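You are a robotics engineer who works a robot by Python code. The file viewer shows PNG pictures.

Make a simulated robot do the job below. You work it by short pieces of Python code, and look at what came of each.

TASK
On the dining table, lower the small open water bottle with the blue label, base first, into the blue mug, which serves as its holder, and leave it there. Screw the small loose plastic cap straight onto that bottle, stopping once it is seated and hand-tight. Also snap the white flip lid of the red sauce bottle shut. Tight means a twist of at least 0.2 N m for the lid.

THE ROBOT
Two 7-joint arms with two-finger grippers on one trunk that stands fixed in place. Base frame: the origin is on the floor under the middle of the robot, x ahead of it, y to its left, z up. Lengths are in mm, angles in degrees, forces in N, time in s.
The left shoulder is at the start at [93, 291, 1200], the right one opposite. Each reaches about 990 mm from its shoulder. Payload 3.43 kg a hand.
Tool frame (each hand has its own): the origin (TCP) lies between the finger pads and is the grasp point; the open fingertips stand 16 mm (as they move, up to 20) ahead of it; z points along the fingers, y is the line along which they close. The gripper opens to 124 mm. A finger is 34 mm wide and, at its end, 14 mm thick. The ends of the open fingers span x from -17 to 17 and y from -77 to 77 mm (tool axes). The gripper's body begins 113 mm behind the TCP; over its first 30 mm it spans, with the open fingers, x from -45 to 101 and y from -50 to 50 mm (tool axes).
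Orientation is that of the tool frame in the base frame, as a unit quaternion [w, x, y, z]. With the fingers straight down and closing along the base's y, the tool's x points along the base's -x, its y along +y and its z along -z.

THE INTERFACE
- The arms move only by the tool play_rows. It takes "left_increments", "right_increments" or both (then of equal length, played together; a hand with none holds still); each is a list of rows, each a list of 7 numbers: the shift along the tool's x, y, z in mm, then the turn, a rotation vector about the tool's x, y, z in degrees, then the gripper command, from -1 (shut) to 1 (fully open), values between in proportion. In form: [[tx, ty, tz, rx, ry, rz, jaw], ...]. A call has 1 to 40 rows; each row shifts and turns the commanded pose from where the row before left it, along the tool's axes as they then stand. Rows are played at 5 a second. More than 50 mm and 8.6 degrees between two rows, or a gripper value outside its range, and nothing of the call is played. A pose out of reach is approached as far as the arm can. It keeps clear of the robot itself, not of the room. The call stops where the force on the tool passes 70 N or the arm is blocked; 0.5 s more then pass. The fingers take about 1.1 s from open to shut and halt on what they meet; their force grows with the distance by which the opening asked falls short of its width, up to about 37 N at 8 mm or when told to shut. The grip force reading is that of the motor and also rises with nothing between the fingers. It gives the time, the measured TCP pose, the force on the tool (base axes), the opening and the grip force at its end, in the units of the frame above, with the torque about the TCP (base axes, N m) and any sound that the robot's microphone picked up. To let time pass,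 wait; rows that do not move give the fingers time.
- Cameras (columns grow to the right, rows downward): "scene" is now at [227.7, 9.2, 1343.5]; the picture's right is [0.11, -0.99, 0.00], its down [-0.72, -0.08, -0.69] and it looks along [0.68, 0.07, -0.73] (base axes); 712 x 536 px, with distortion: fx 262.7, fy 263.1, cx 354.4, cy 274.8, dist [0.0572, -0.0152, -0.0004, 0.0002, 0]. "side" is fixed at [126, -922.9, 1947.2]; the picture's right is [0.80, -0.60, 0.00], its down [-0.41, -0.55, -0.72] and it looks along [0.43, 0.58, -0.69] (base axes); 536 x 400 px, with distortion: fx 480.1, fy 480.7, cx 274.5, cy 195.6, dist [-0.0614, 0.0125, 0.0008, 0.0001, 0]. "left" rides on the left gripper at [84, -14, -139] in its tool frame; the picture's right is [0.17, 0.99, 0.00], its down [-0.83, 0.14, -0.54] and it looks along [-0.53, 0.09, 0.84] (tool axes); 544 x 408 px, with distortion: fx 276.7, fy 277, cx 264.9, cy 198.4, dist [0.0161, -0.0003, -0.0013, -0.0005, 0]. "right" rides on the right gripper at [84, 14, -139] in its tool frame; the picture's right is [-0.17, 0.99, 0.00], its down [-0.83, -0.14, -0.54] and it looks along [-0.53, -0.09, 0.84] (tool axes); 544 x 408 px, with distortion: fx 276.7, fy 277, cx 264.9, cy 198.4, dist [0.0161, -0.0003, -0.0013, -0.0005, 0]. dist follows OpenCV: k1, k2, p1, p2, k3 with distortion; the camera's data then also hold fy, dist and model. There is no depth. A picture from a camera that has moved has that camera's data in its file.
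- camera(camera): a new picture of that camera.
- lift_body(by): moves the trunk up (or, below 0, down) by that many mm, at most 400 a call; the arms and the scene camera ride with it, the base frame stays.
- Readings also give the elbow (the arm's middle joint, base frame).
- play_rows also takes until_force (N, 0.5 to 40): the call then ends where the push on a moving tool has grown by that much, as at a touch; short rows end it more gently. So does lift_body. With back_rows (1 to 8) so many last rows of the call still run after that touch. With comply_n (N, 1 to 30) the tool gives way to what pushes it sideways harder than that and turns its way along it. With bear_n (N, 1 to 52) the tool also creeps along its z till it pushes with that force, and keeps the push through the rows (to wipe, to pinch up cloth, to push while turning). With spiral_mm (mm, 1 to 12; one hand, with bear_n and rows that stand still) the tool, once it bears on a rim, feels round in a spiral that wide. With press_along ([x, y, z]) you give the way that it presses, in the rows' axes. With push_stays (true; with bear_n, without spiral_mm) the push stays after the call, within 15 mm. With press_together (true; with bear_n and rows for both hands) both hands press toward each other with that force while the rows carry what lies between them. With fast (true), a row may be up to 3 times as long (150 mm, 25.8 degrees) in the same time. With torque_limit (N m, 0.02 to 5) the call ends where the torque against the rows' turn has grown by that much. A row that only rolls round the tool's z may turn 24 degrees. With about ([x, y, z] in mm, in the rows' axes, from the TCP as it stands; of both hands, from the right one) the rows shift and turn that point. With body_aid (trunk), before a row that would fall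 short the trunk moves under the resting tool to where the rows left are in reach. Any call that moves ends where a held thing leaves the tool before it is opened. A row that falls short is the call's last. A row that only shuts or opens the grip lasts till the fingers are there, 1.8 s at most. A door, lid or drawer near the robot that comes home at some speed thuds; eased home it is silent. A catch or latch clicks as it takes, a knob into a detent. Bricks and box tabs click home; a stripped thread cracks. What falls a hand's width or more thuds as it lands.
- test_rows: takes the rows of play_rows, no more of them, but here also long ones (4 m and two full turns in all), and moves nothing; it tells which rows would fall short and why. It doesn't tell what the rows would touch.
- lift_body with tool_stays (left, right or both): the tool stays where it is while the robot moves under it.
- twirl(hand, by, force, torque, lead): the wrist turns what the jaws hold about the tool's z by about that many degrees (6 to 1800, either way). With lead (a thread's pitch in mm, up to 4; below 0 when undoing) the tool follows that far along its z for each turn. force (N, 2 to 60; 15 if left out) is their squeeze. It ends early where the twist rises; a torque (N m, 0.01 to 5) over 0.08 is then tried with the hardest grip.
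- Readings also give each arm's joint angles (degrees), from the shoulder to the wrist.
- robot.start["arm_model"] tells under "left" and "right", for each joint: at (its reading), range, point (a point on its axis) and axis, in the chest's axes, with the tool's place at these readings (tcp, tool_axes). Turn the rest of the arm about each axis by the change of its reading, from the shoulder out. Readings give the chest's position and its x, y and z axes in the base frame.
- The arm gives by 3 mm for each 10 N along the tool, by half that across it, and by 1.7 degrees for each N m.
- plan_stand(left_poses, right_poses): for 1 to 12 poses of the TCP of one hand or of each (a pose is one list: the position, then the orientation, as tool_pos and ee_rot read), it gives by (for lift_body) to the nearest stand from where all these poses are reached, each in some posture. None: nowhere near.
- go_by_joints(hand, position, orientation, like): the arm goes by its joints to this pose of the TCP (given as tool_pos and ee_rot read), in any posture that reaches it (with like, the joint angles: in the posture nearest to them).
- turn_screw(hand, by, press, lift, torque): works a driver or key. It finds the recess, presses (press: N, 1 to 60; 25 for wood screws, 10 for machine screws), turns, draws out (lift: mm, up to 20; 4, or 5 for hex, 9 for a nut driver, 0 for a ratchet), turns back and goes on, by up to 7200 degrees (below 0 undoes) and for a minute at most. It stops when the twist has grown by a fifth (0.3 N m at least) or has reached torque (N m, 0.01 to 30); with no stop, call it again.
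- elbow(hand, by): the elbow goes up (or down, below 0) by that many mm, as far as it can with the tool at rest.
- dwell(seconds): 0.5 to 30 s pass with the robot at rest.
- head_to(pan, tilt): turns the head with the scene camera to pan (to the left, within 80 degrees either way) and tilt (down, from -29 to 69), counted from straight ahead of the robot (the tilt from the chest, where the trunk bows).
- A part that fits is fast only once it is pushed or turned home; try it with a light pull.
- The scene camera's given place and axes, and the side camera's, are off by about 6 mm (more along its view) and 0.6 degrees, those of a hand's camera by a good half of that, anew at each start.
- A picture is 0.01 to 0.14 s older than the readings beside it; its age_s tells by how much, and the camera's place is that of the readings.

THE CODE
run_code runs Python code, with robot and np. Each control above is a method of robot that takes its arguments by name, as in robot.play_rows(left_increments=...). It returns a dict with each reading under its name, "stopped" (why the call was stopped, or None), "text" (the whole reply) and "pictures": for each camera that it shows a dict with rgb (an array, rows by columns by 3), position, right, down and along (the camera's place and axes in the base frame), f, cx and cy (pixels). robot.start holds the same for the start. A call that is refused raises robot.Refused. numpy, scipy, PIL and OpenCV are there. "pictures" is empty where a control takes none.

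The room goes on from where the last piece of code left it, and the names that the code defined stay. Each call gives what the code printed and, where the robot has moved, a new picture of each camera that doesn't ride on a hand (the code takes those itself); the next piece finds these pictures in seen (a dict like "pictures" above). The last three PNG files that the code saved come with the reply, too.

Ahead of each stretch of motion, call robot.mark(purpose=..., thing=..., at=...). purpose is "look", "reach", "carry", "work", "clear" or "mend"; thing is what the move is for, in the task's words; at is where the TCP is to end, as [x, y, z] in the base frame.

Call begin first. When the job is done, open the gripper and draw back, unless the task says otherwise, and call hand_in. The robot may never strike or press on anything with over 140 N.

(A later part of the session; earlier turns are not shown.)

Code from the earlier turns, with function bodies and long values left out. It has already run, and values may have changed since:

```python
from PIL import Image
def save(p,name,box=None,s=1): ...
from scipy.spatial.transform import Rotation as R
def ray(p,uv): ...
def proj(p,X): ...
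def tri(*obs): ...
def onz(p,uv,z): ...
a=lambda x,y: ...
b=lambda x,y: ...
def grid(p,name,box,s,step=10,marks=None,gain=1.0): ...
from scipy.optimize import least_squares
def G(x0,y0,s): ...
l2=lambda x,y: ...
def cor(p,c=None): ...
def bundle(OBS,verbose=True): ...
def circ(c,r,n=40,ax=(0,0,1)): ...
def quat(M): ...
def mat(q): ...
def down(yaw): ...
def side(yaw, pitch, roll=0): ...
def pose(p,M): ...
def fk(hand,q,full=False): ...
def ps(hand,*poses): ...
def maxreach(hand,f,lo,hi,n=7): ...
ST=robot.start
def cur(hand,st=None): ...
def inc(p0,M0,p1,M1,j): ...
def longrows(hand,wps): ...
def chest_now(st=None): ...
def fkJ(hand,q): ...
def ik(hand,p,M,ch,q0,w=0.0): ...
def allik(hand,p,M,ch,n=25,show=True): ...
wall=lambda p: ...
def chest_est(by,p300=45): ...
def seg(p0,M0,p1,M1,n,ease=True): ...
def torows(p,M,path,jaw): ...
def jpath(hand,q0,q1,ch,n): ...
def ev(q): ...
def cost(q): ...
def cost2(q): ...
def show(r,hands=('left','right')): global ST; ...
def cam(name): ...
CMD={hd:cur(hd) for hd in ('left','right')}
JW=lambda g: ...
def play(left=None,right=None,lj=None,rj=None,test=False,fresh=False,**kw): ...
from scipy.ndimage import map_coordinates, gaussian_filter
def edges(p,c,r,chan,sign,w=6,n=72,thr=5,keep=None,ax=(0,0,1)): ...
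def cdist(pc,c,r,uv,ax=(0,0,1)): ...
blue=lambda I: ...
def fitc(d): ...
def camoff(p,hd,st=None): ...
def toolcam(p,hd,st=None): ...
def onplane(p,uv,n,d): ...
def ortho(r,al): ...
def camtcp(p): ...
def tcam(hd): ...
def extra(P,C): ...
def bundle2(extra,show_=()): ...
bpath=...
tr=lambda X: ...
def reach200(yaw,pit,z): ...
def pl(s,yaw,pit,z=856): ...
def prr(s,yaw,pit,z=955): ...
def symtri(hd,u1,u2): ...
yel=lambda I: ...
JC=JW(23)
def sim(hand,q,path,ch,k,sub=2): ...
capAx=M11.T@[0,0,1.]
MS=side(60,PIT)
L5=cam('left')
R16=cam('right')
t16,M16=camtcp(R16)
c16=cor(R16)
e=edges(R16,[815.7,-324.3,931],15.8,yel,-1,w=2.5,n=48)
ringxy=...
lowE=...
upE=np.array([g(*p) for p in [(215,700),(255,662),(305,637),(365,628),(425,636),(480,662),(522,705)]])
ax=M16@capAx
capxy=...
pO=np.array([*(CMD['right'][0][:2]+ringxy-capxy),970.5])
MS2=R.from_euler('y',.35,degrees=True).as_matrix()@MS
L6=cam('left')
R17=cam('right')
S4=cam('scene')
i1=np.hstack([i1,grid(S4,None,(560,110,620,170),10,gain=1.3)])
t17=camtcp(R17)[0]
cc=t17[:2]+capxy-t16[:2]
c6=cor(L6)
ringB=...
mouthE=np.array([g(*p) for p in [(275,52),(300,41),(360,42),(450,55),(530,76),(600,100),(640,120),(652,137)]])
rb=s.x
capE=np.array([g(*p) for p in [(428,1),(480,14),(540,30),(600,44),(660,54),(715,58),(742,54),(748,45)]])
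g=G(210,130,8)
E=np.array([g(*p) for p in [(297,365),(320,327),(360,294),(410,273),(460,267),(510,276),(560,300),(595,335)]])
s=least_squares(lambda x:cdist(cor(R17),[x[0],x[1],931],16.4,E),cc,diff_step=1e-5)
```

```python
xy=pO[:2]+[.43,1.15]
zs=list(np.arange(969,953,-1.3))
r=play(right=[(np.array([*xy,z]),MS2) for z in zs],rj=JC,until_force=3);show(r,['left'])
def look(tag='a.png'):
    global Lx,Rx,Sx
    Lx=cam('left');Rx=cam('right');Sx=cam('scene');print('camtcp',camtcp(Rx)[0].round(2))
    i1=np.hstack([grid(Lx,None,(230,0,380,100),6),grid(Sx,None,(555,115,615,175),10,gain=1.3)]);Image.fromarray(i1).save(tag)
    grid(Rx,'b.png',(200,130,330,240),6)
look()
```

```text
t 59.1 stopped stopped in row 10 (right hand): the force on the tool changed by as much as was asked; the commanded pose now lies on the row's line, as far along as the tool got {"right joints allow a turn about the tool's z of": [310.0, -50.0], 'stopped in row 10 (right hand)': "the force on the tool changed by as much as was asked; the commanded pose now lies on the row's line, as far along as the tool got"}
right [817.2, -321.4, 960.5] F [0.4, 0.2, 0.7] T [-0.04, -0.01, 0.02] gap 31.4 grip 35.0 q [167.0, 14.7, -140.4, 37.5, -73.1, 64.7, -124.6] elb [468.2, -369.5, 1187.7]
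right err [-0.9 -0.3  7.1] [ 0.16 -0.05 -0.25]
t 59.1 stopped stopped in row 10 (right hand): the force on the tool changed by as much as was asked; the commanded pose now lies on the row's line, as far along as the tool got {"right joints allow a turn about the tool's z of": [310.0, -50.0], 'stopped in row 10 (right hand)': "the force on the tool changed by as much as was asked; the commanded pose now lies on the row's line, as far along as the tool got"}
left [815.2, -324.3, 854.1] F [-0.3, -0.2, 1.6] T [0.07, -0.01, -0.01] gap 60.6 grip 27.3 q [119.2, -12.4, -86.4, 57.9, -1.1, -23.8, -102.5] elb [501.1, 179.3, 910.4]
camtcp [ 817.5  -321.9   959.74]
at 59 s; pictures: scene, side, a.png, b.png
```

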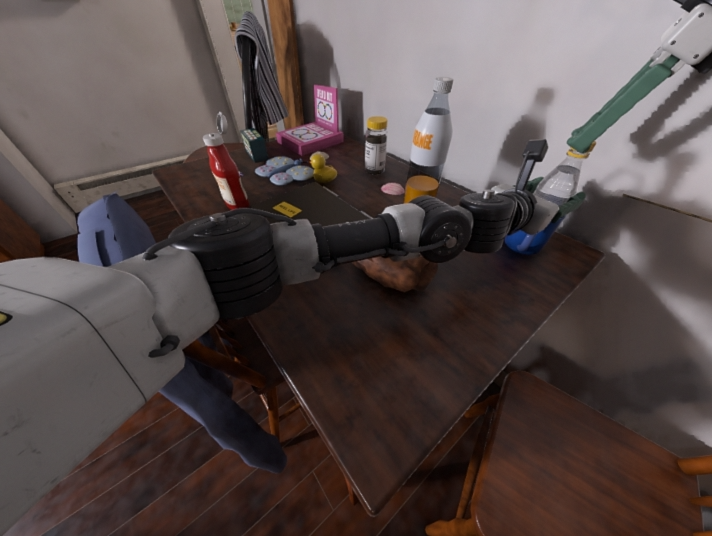

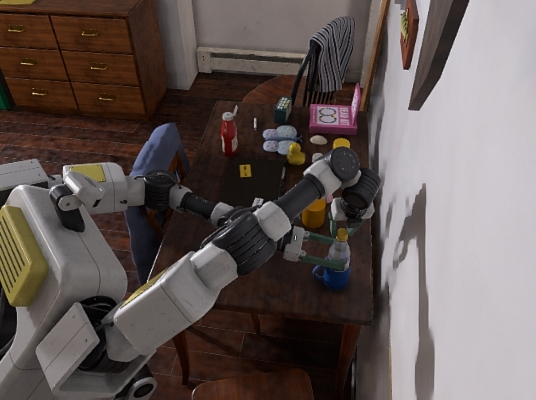

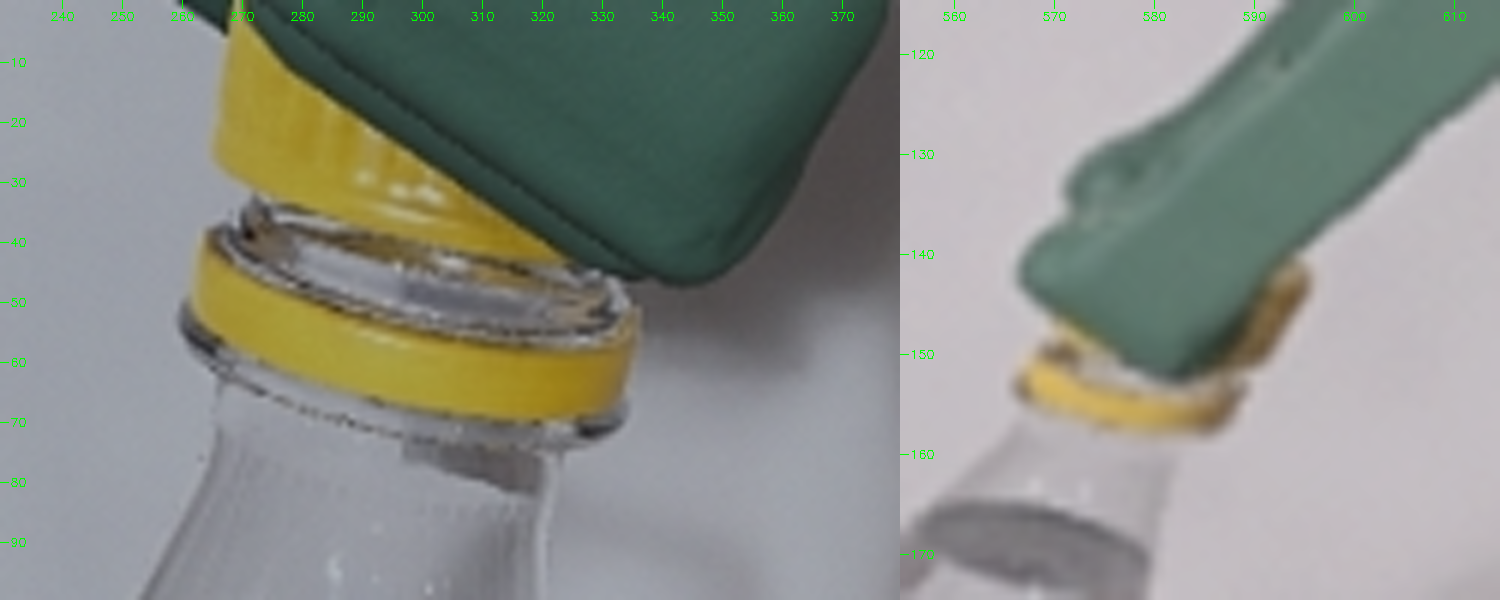

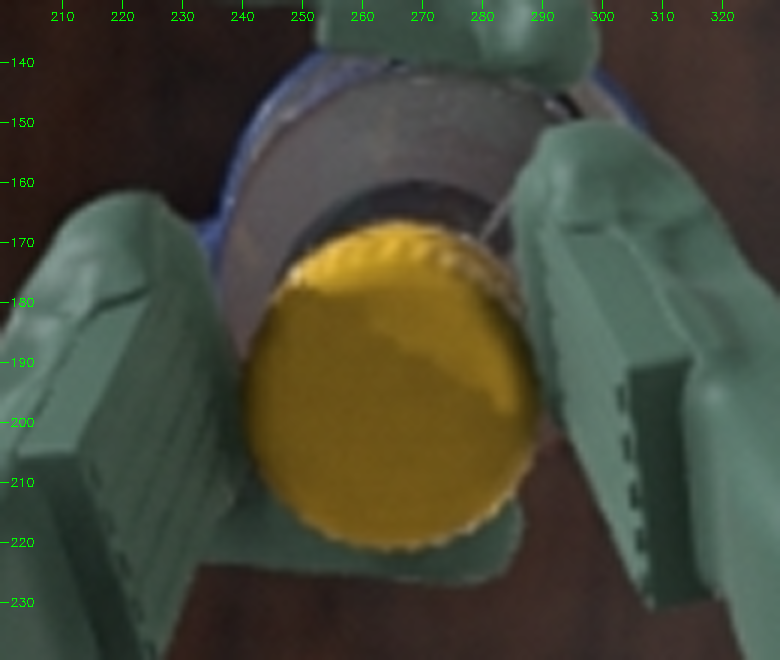

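```python
g=G(230,0,6);capE=np.array([g(*p) for p in [(212,155),(225,175),(270,197),(350,222),(450,247),(550,266)]])
lat=np.array([-.73,-.68,0])
s=least_squares(lambda x:cdist(cor(Lx),[rb[0]-.73*x[0],rb[1]-.68*x[0],x[1]],15.7,capE,np.array([0,0,1])+lat*np.radians(x[2])),[0.1,938.,.1],diff_step=1e-3);print('cap bottom lat,z,tilt',s.x.round(2),s.fun.std().round(2))
CMD['right']=(np.array([*xy,960.2]),MS2)
AX=np.array([*(xy+capxy-t16[:2]),0])
def turn(p,M,deg,n,dz=0,ease=.4):
    t=np.arange(1,n+1)/n;t=(1-ease)*t+ease*(3*t**2-2*t**3);out=[]
    for s in t:
        Z=R.from_euler('z',deg*s,degrees=True).as_matrix();out.append((AX+Z@(p-AX)+[0,0,dz*s],Z@M))
    return out
for deg in (-90,-100,-110,-120): print(deg,play(right=turn(*CMD['right'],deg,20,-2),rj=JC,test=True))
for o in sim('right',ST['right_joint angles'],turn(*CMD['right'],-110,22,-2,0),chest_now(),0.005)[1::2]: print(o[0].round(),o[1][3].round(),wall(o[1][4]).round(),wall(o[1][5]).round())
```

```text
cap bottom lat,z,tilt [  0.17 937.75  -0.43] 0.29
-90 every row is in reach
-100 every row is in reach
-110 every row is in reach
-120 right hand would fall short: row 20 (row 20: joint 1, 3, 5 at its end (1 is at the shoulder); short by 1.0 mm and 4.0 degrees; the last pose is in reach with the trunk moved by 50.0 mm; with body_aid the robot looks for a place from which the rows are in reach)
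[ 166.   18. -127.   41.  -79.   50. -117.] [ 464. -389. 1185.] 195.0 140.0
[ 166.   22. -118.   46.  -81.   38. -104.] [ 458. -410. 1184.] 203.0 154.0
[ 166.   24. -113.   51.  -81.   31.  -92.] [ 454. -422. 1183.] 213.0 168.0
[ 166.   25. -111.   54.  -82.   25.  -80.] [ 453. -425. 1182.] 224.0 181.0
[ 165.   24. -109.   56.  -84.   20.  -69.] [ 454. -423. 1182.] 235.0 193.0
[ 166.   23. -110.   56.  -84.   18.  -58.] [ 455. -415. 1185.] 246.0 204.0
[ 167.   21. -113.   56.  -84.   18.  -47.] [ 456. -401. 1192.] 258.0 213.0
[ 168.   18. -117.   55.  -84.   20.  -37.] [ 458. -382. 1198.] 268.0 220.0
[ 168.   14. -123.   52.  -84.   23.  -28.] [ 461. -358. 1203.] 278.0 224.0
[ 169.    9. -130.   48.  -84.   28.  -20.] [ 465. -329. 1204.] 285.0 226.0
[ 168.    3. -139.   42.  -84.   37.  -14.] [ 471. -294. 1198.] 291.0 226.0
at 59 s; pictures: scene, side
```

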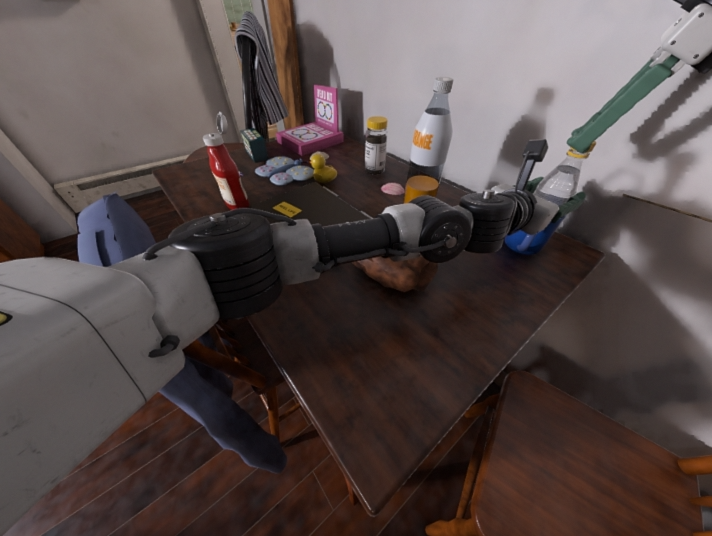

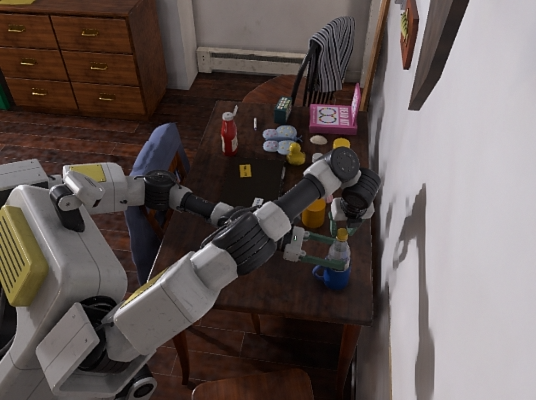

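```python
p,M=CMD['right'];p1=p-[0,0,1.2]
robot.mark(purpose='work',thing='screw the small plastic cap onto the bottle',at=[float(v) for v in p1])
r=play(right=[(p1,M)]+turn(p1,M,-100,20,-1.0),rj=JC,torque_limit=0.3);show(r,['left']);look()
```

```text
t 63.8 stopped None {"right joints allow a turn about the tool's z of": [190.0, -150.0]}
right [816.4, -326.3, 959.6] F [0.7, -2.9, 3.5] T [-0.15, -0.03, 0.05] gap 31.4 grip 34.9 q [168.8, 9.2, -129.9, 47.2, -85.0, 28.7, -20.7] elb [463.9, -328.5, 1203.0]
right err [-2.5 -1.9  1.6] [-0.05 -0.03 -0.2 ]
t 63.8 stopped None {"right joints allow a turn about the tool's z of": [190.0, -150.0]}
left [813.5, -323.6, 854.1] F [-0.2, 1.9, -0.4] T [-0.15, -0.05, -0.01] gap 60.6 grip 26.8 q [119.0, -12.3, -86.5, 58.0, -0.7, -23.7, -102.6] elb [498.4, 178.5, 911.3]
camtcp [ 817.78 -326.71  959.26]
at 64 s; pictures: scene, side, a.png, b.png
```

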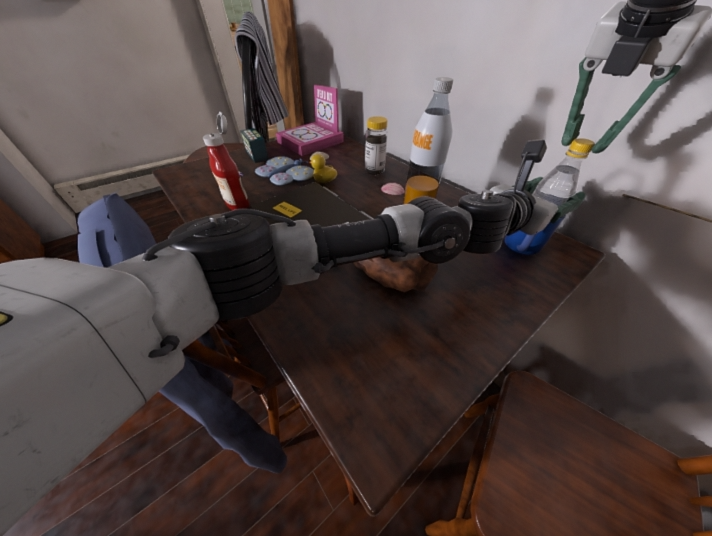

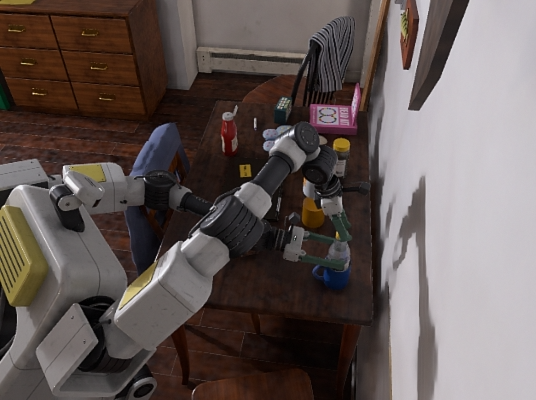

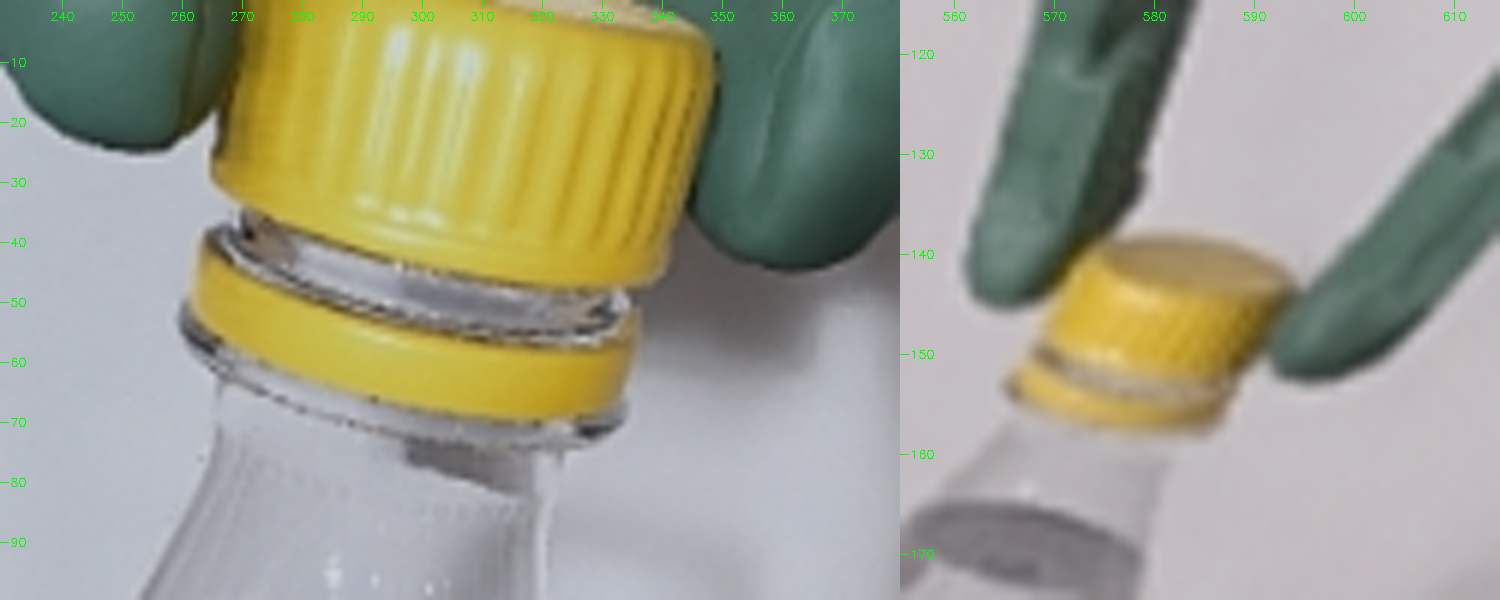

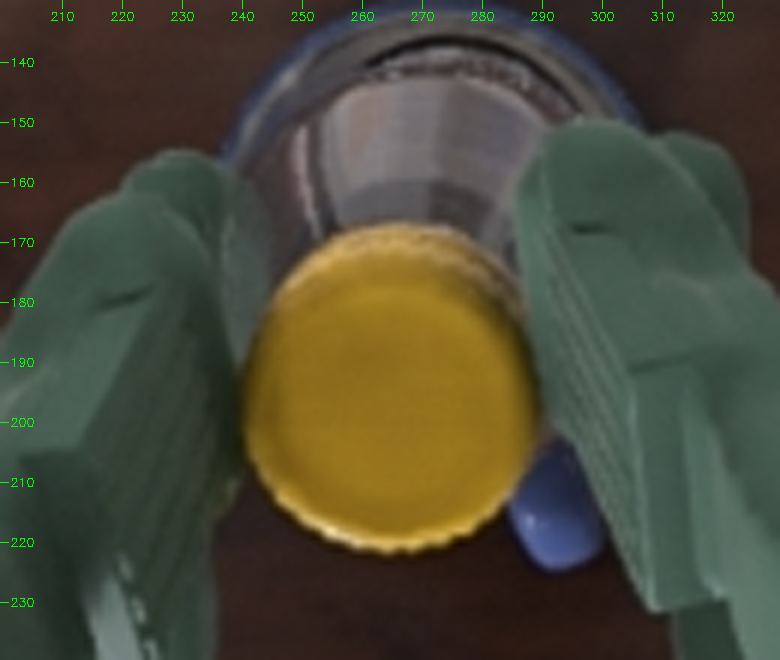

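```python
AX[:2]-=[.35,.6]
def gripat(yaw,z):
    Z=R.from_euler('z',yaw-60,degrees=True).as_matrix()
    return AX+Z@(np.array([*xy,0])-AX)+[0,0,z],Z@MS2
def capz(p):
    I=yel(p['rgb'].astype(float));col=gaussian_filter(I[:,303:312].mean(1),.6)
    s=np.arange(30,56,.05);v=map_coordinates(col,[s],order=3);return round(float(s[np.gradient(v).argmin()]),2)
print('edge',capz(Lx))
JO=JW(43);JS=JW(26.5);zc=958.4;total=100
def stroke():
    global zc,total,r
    robot.mark(purpose='work',thing='screw the small plastic cap onto the bottle',at=[float(v) for v in gripat(-40,zc-.75)[0]])
    back=turn(*gripat(-40,zc),100,14,0,.3)
    r=play(right=[gripat(-40,zc)]*2+back+[back[-1]]*2,rj=[JO]*16+[JW(34),JS])
    if r['stopped'] or not 29<r['right_finger_gap']<33.5: return False
    r=play(right=turn(*CMD['right'],-100,16,-.8,.3),rj=JS,torque_limit=0.16);show(r,['left'])
    zc-=.75;total+=100
    return not r['stopped']
ok=stroke();look();print('edge',capz(Lx))
```

```text
edge 45.45
t 68.3 stopped None {'left_mean force': [0.35, -0.42, 0.36], 'right_mean force': [-0.77, 0.28, -0.01], "right joints allow a turn about the tool's z of": [310.0, -50.0]}
right [818.0, -320.2, 958.7] F [-0.7, -0.2, 0.5] T [0.02, 0.0, 0.02] gap 30.9 grip 14.3 q [169.2, 16.1, -142.7, 43.2, -65.1, 64.9, -116.8] elb [462.6, -378.1, 1195.8]
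right err [-0.1  0.9  0.3] [ 0.06  0.28 -0.01]
t 72.0 stopped None {"right joints allow a turn about the tool's z of": [190.0, -150.0]}
right [819.2, -325.3, 958.4] F [0.2, -3.9, -0.9] T [-0.02, 0.04, 0.08] gap 30.9 grip 14.6 q [168.8, 8.8, -130.5, 46.7, -84.9, 29.2, -20.9] elb [463.8, -326.4, 1200.7]
right err [0.1 0.1 0.8] [-0.13  0.12 -0.12]
t 72.0 stopped None {"right joints allow a turn about the tool's z of": [190.0, -150.0]}
left [814.8, -323.5, 853.4] F [-0.2, 2.8, 1.6] T [-0.25, 0.08, -0.02] gap 60.6 grip 26.6 q [119.2, -12.2, -86.3, 58.2, -1.0, -23.8, -102.4] elb [500.1, 177.1, 906.6]
camtcp [ 820.67 -326.02  957.46]
edge 48.6
at 72 s; pictures: scene, side, a.png, b.png
```

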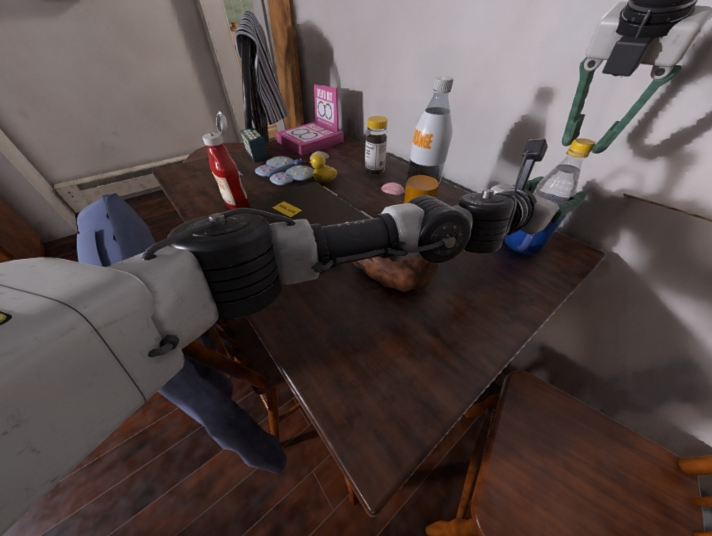

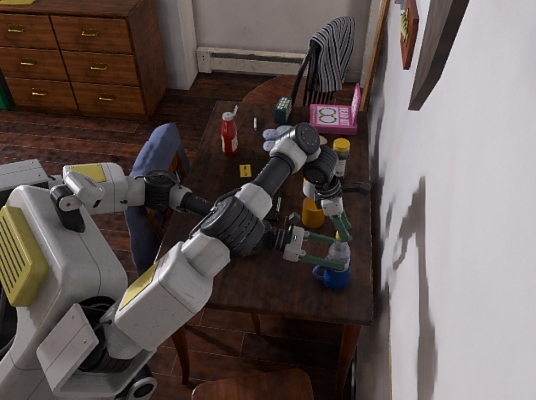

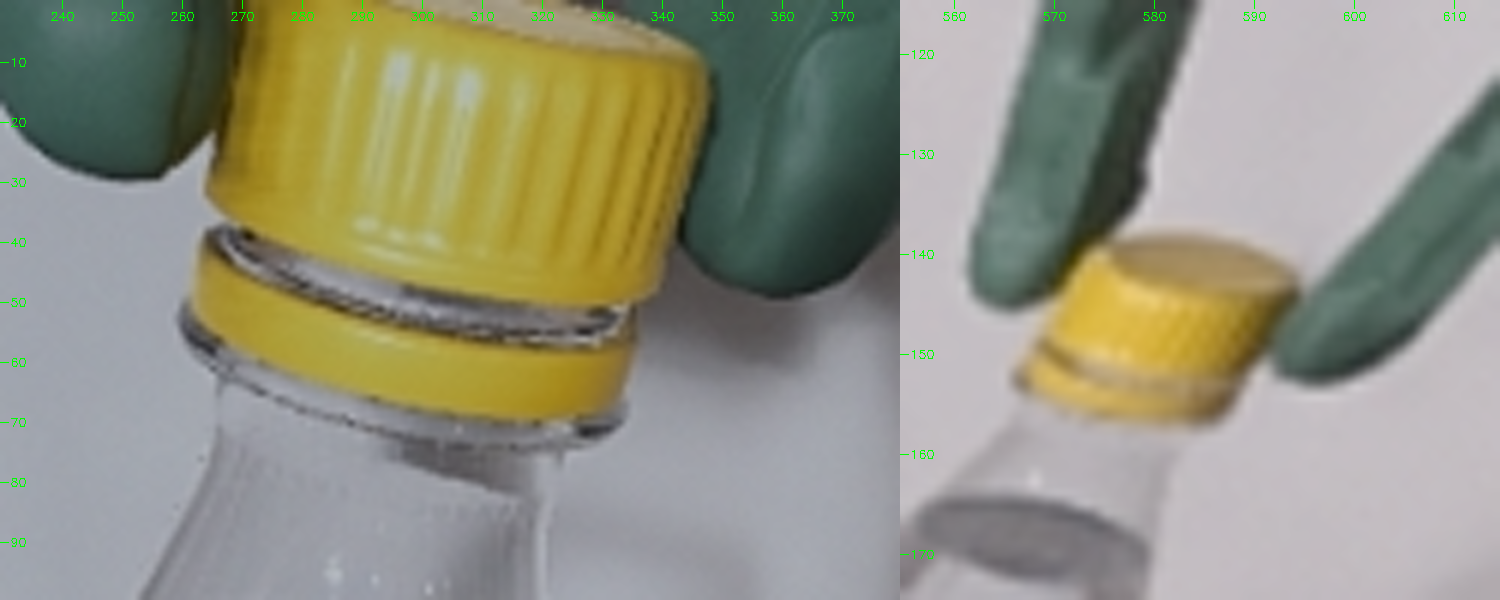

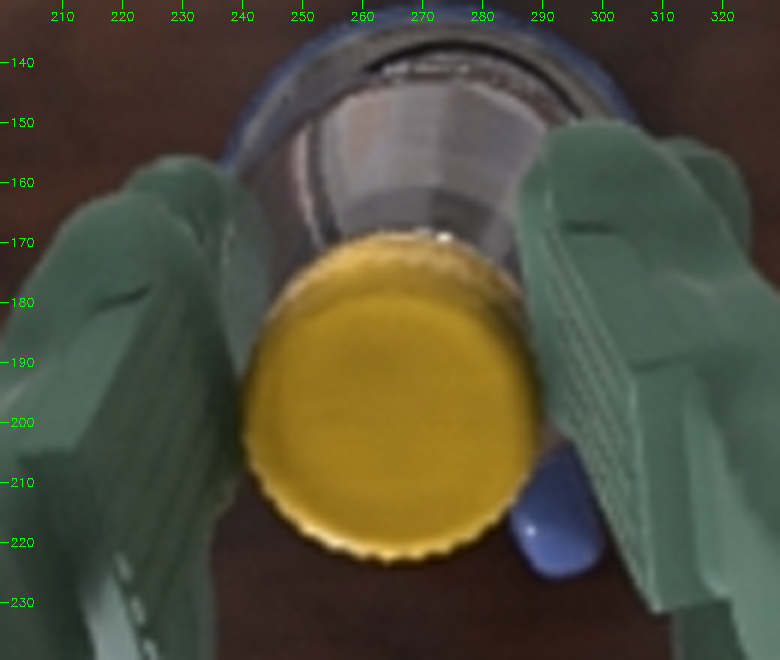

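```python
AX[:2]-=[.7,.6];xy=xy-1.8*np.array([.5,.866]);JS=JW(25.5);zc=957.2
def stroke(deg=-100,n=16,lim=.16):
    global zc,total,r
    robot.mark(purpose='work',thing='screw the small plastic cap onto the bottle',at=[float(v) for v in gripat(60+deg,zc-1.1)[0]])
    back=turn(*gripat(-40,zc),100,14,0,.3)
    r=play(right=[CMD['right']]*2+back+[back[-1]]*2,rj=[JO]*16+[JW(34),JS])
    if r['stopped'] or not 29<r['right_finger_gap']<33.5: return False
    r=play(right=turn(*CMD['right'],deg,n,deg*.013,.3),rj=JS,torque_limit=lim);show(r,['left'])
    zc+=deg*.0112;total-=deg
    return not r['stopped']
yawnow=lambda:float(np.degrees(np.arctan2(*cur('right')[1][[1,0],0])))
ok=stroke();look();print('edge',capz(Lx),'yaw',yawnow())
```

```text
t 77.2 stopped None {'left_mean force': [0.03, -0.45, -0.08], 'right_mean force': [-0.48, 0.53, 0.23], "right joints allow a turn about the tool's z of": [310.0, -50.0]}
right [817.1, -322.3, 957.5] F [-1.2, 0.0, 0.3] T [-0.01, -0.01, 0.01] gap 31.4 grip 21.7 q [169.0, 16.3, -142.3, 43.2, -65.6, 64.6, -117.5] elb [458.5, -382.9, 1194.6]
right err [-0.1  0.4  0.3] [0.13 0.17 0.04]
t 79.7 stopped stopped in row 11 (right hand): the torque grew by the amount asked; the commanded pose is now the measured one {"right joints allow a turn about the tool's z of": [230.0, -110.0], 'stopped in row 11 (right hand)': 'the torque grew by the amount asked; the commanded pose is now the measured one'}
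right [817.3, -326.0, 958.3] F [0.5, 1.5, 1.2] T [0.1, -0.03, -0.28] gap 31.4 grip 21.6 q [168.6, 23.8, -116.4, 59.5, -79.1, 23.7, -58.5] elb [448.2, -423.7, 1198.4]
right err [-0.2 -0.3  2.4] [ 0.03 -0.27 43.57]
t 79.7 stopped stopped in row 11 (right hand): the torque grew by the amount asked; the commanded pose is now the measured one {"right joints allow a turn about the tool's z of": [230.0, -110.0], 'stopped in row 11 (right hand)': 'the torque grew by the amount asked; the commanded pose is now the measured one'}
left [814.1, -323.5, 853.9] F [-1.0, 0.9, -0.5] T [0.1, -0.04, 0.28] gap 60.6 grip 27.5 q [119.1, -12.4, -86.6, 58.0, -0.9, -23.9, -102.7] elb [501.6, 176.5, 910.4]
camtcp [ 818.43 -325.37  957.66]
edge 50.45 yaw 3.4140349808629464
at 80 s; pictures: scene, side, a.png, b.png
```

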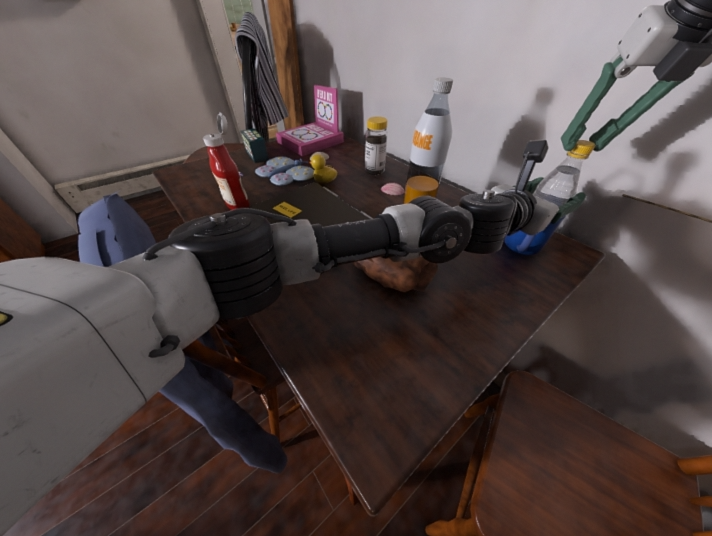

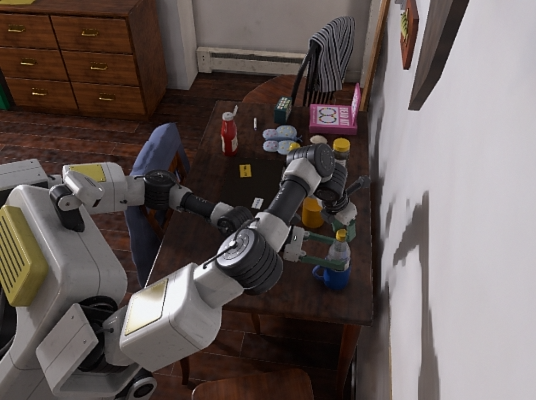

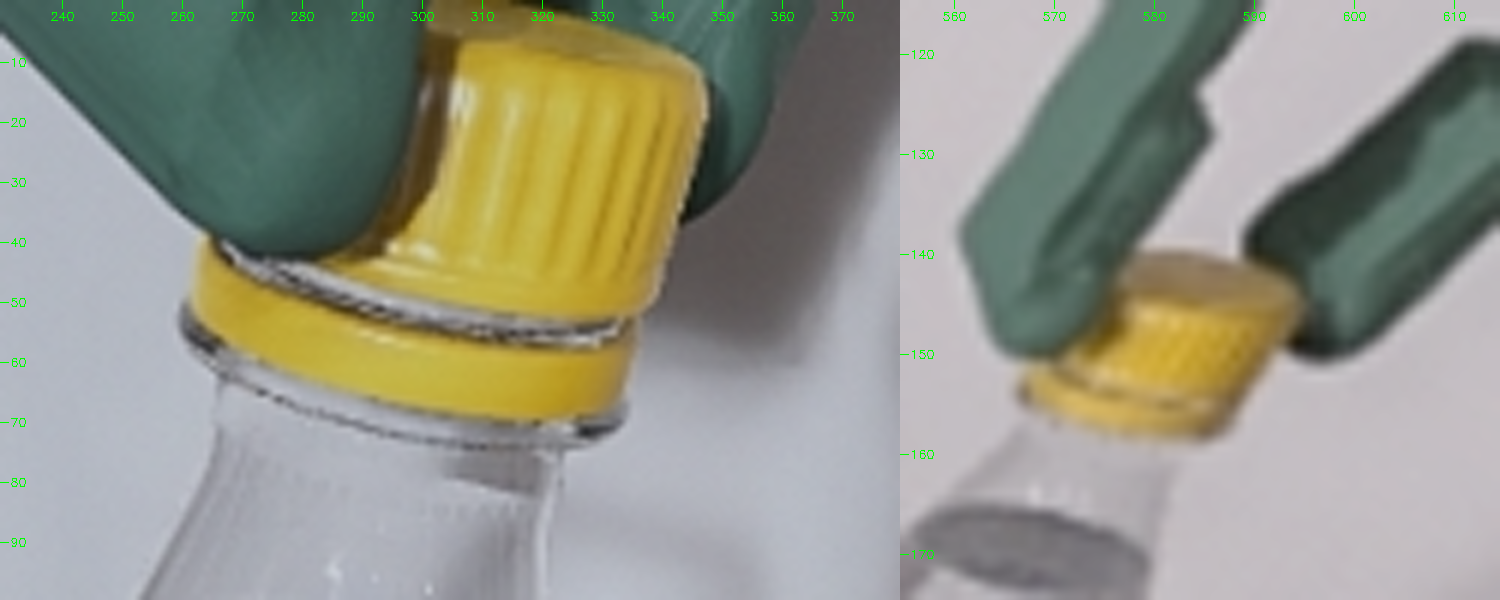

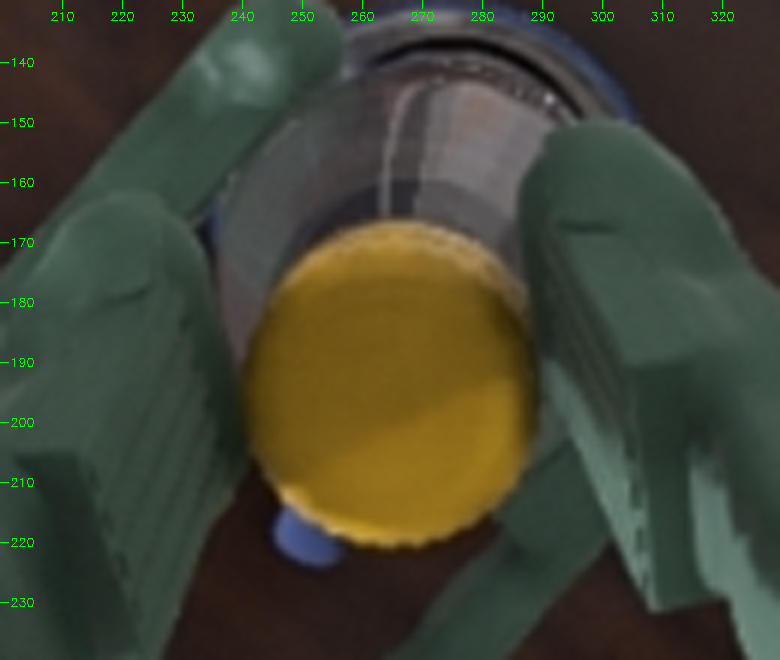

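```python
robot.mark(purpose='work',thing='tighten the small plastic cap hand-tight',at=[float(v) for v in CMD['right'][0]])
AX[:2]=CMD['right'][0][:2]-1.9*np.array([1,.06])
for i,d in enumerate([3,2,2,2,2,2]):
    path=turn(*CMD['right'],-d,2,-d*.011,0)
    r=play(right=path,rj=JW(24.5))
    tz=(r['right_ft_torque'][2]-r['left_ft_torque'][2])/2
    print('>>> yaw',round(yawnow(),2),'Tz right',r['right_ft_torque'][2],'left',r['left_ft_torque'][2])
    if tz>.3 or r['stopped']: break
look();print('edge',capz(Lx))
```

```text
t 80.5 stopped None {"right joints allow a turn about the tool's z of": [230.0, -110.0]}
right [817.1, -324.0, 960.1] F [-0.9, -0.7, 0.3] T [-0.04, 0.02, 0.26] gap 31.4 grip 21.5 q [168.5, 23.3, -116.4, 59.2, -79.6, 23.2, -57.0] elb [446.2, -415.8, 1198.0]
right err [-0.2  2.1  1.8] [-0.38  0.14  1.19]
>>> yaw 1.74 Tz right 0.26 left -0.25
t 81.1 stopped None {"right joints allow a turn about the tool's z of": [220.0, -120.0]}
right [817.1, -323.8, 960.1] F [-0.9, -1.2, 1.0] T [-0.06, 0.0, 0.31] gap 31.4 grip 21.5 q [168.4, 22.9, -116.4, 59.1, -80.1, 22.5, -55.2] elb [448.5, -411.6, 1198.4]
right err [-0.2  2.4  1.9] [-0.41  0.26  1.43]
>>> yaw 0.0 Tz right 0.31 left -0.28
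t 81.9 stopped None {"right joints allow a turn about the tool's z of": [220.0, -120.0]}
right [817.0, -324.1, 960.0] F [-0.8, -1.8, 0.0] T [-0.19, -0.03, 0.33] gap 31.4 grip 21.2 q [168.3, 22.6, -116.1, 58.9, -80.6, 22.0, -53.1] elb [446.4, -414.0, 1196.1]
right err [-0.3  2.1  1.8] [-0.26  0.27  1.25]
>>> yaw -2.24 Tz right 0.33 left -0.33
camtcp [ 817.72 -325.62  956.86]
edge 50.5
at 82 s; pictures: scene, side, a.png, b.png
```

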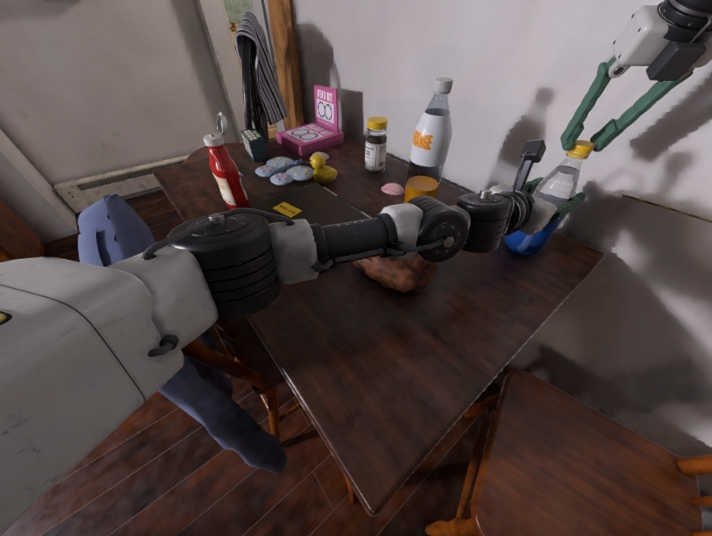

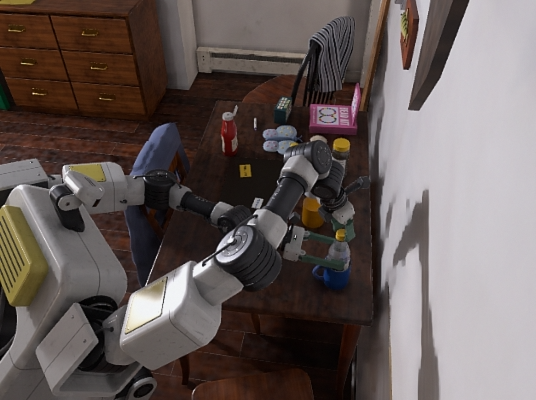

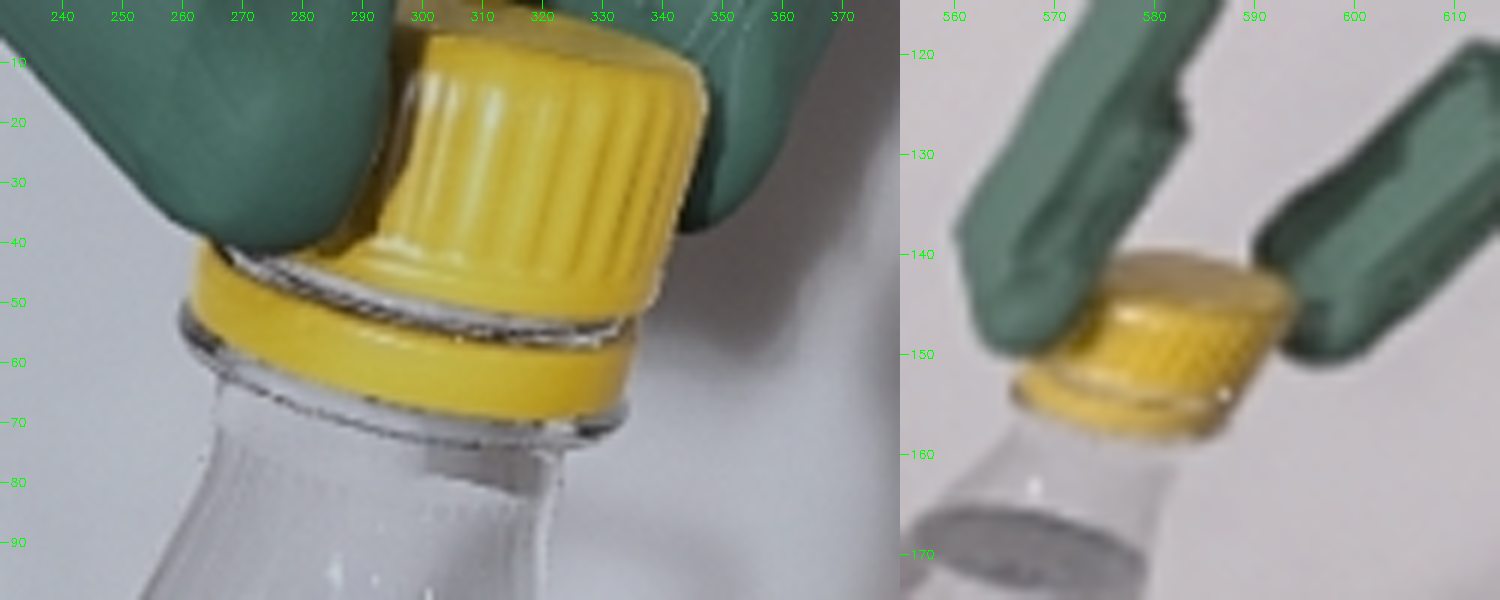

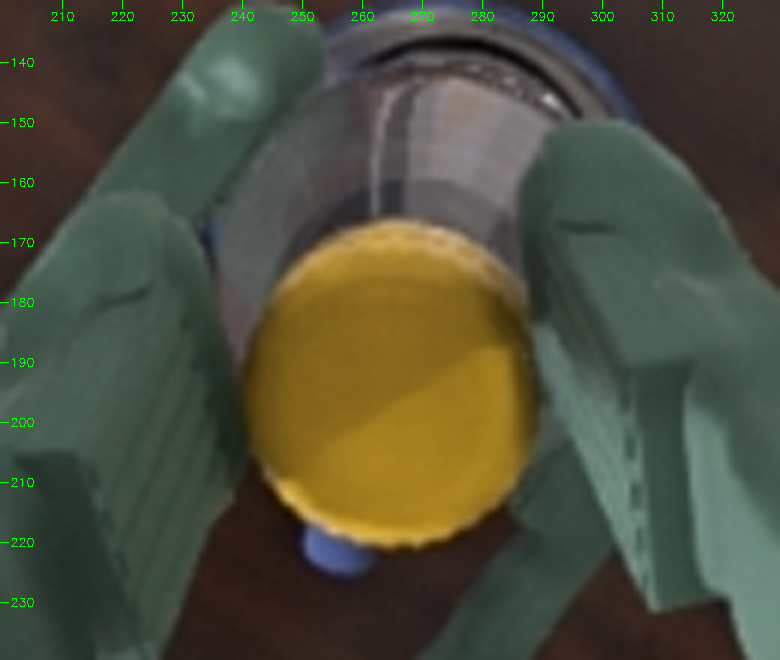

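```python
Lprev=Lx
r=play(right=turn(*CMD['right'],-3,3,-.03,0),rj=JW(24.5));print('>>> yaw',round(yawnow(),2),'Tz right',r['right_ft_torque'][2],'left',r['left_ft_torque'][2])
look();print('edge',capz(Lx))
Image.fromarray(np.vstack([grid(Lprev,None,(270,5,360,40),12),grid(Lx,None,(270,5,360,40),12)])).save('b.png')
Image.fromarray(np.vstack([grid(L5,None,(200,215,320,285),7),grid(Lx,None,(200,215,320,285),7)])).save('c.png')
```

```text
t 82.8 stopped None {"right joints allow a turn about the tool's z of": [220.0, -120.0]}
right [816.9, -324.0, 960.0] F [1.2, -1.8, -1.0] T [-0.02, -0.01, 0.36] gap 31.4 grip 21.7 q [168.2, 22.2, -116.0, 58.7, -81.2, 21.2, -50.6] elb [451.6, -407.0, 1196.9]
right err [-0.4  2.3  1.8] [-0.37  0.28  1.67]
>>> yaw -4.78 Tz right 0.36 left -0.37
camtcp [ 817.81 -325.07  957.83]
edge 50.65
at 83 s; pictures: scene, side, a.png, b.png, c.png
```

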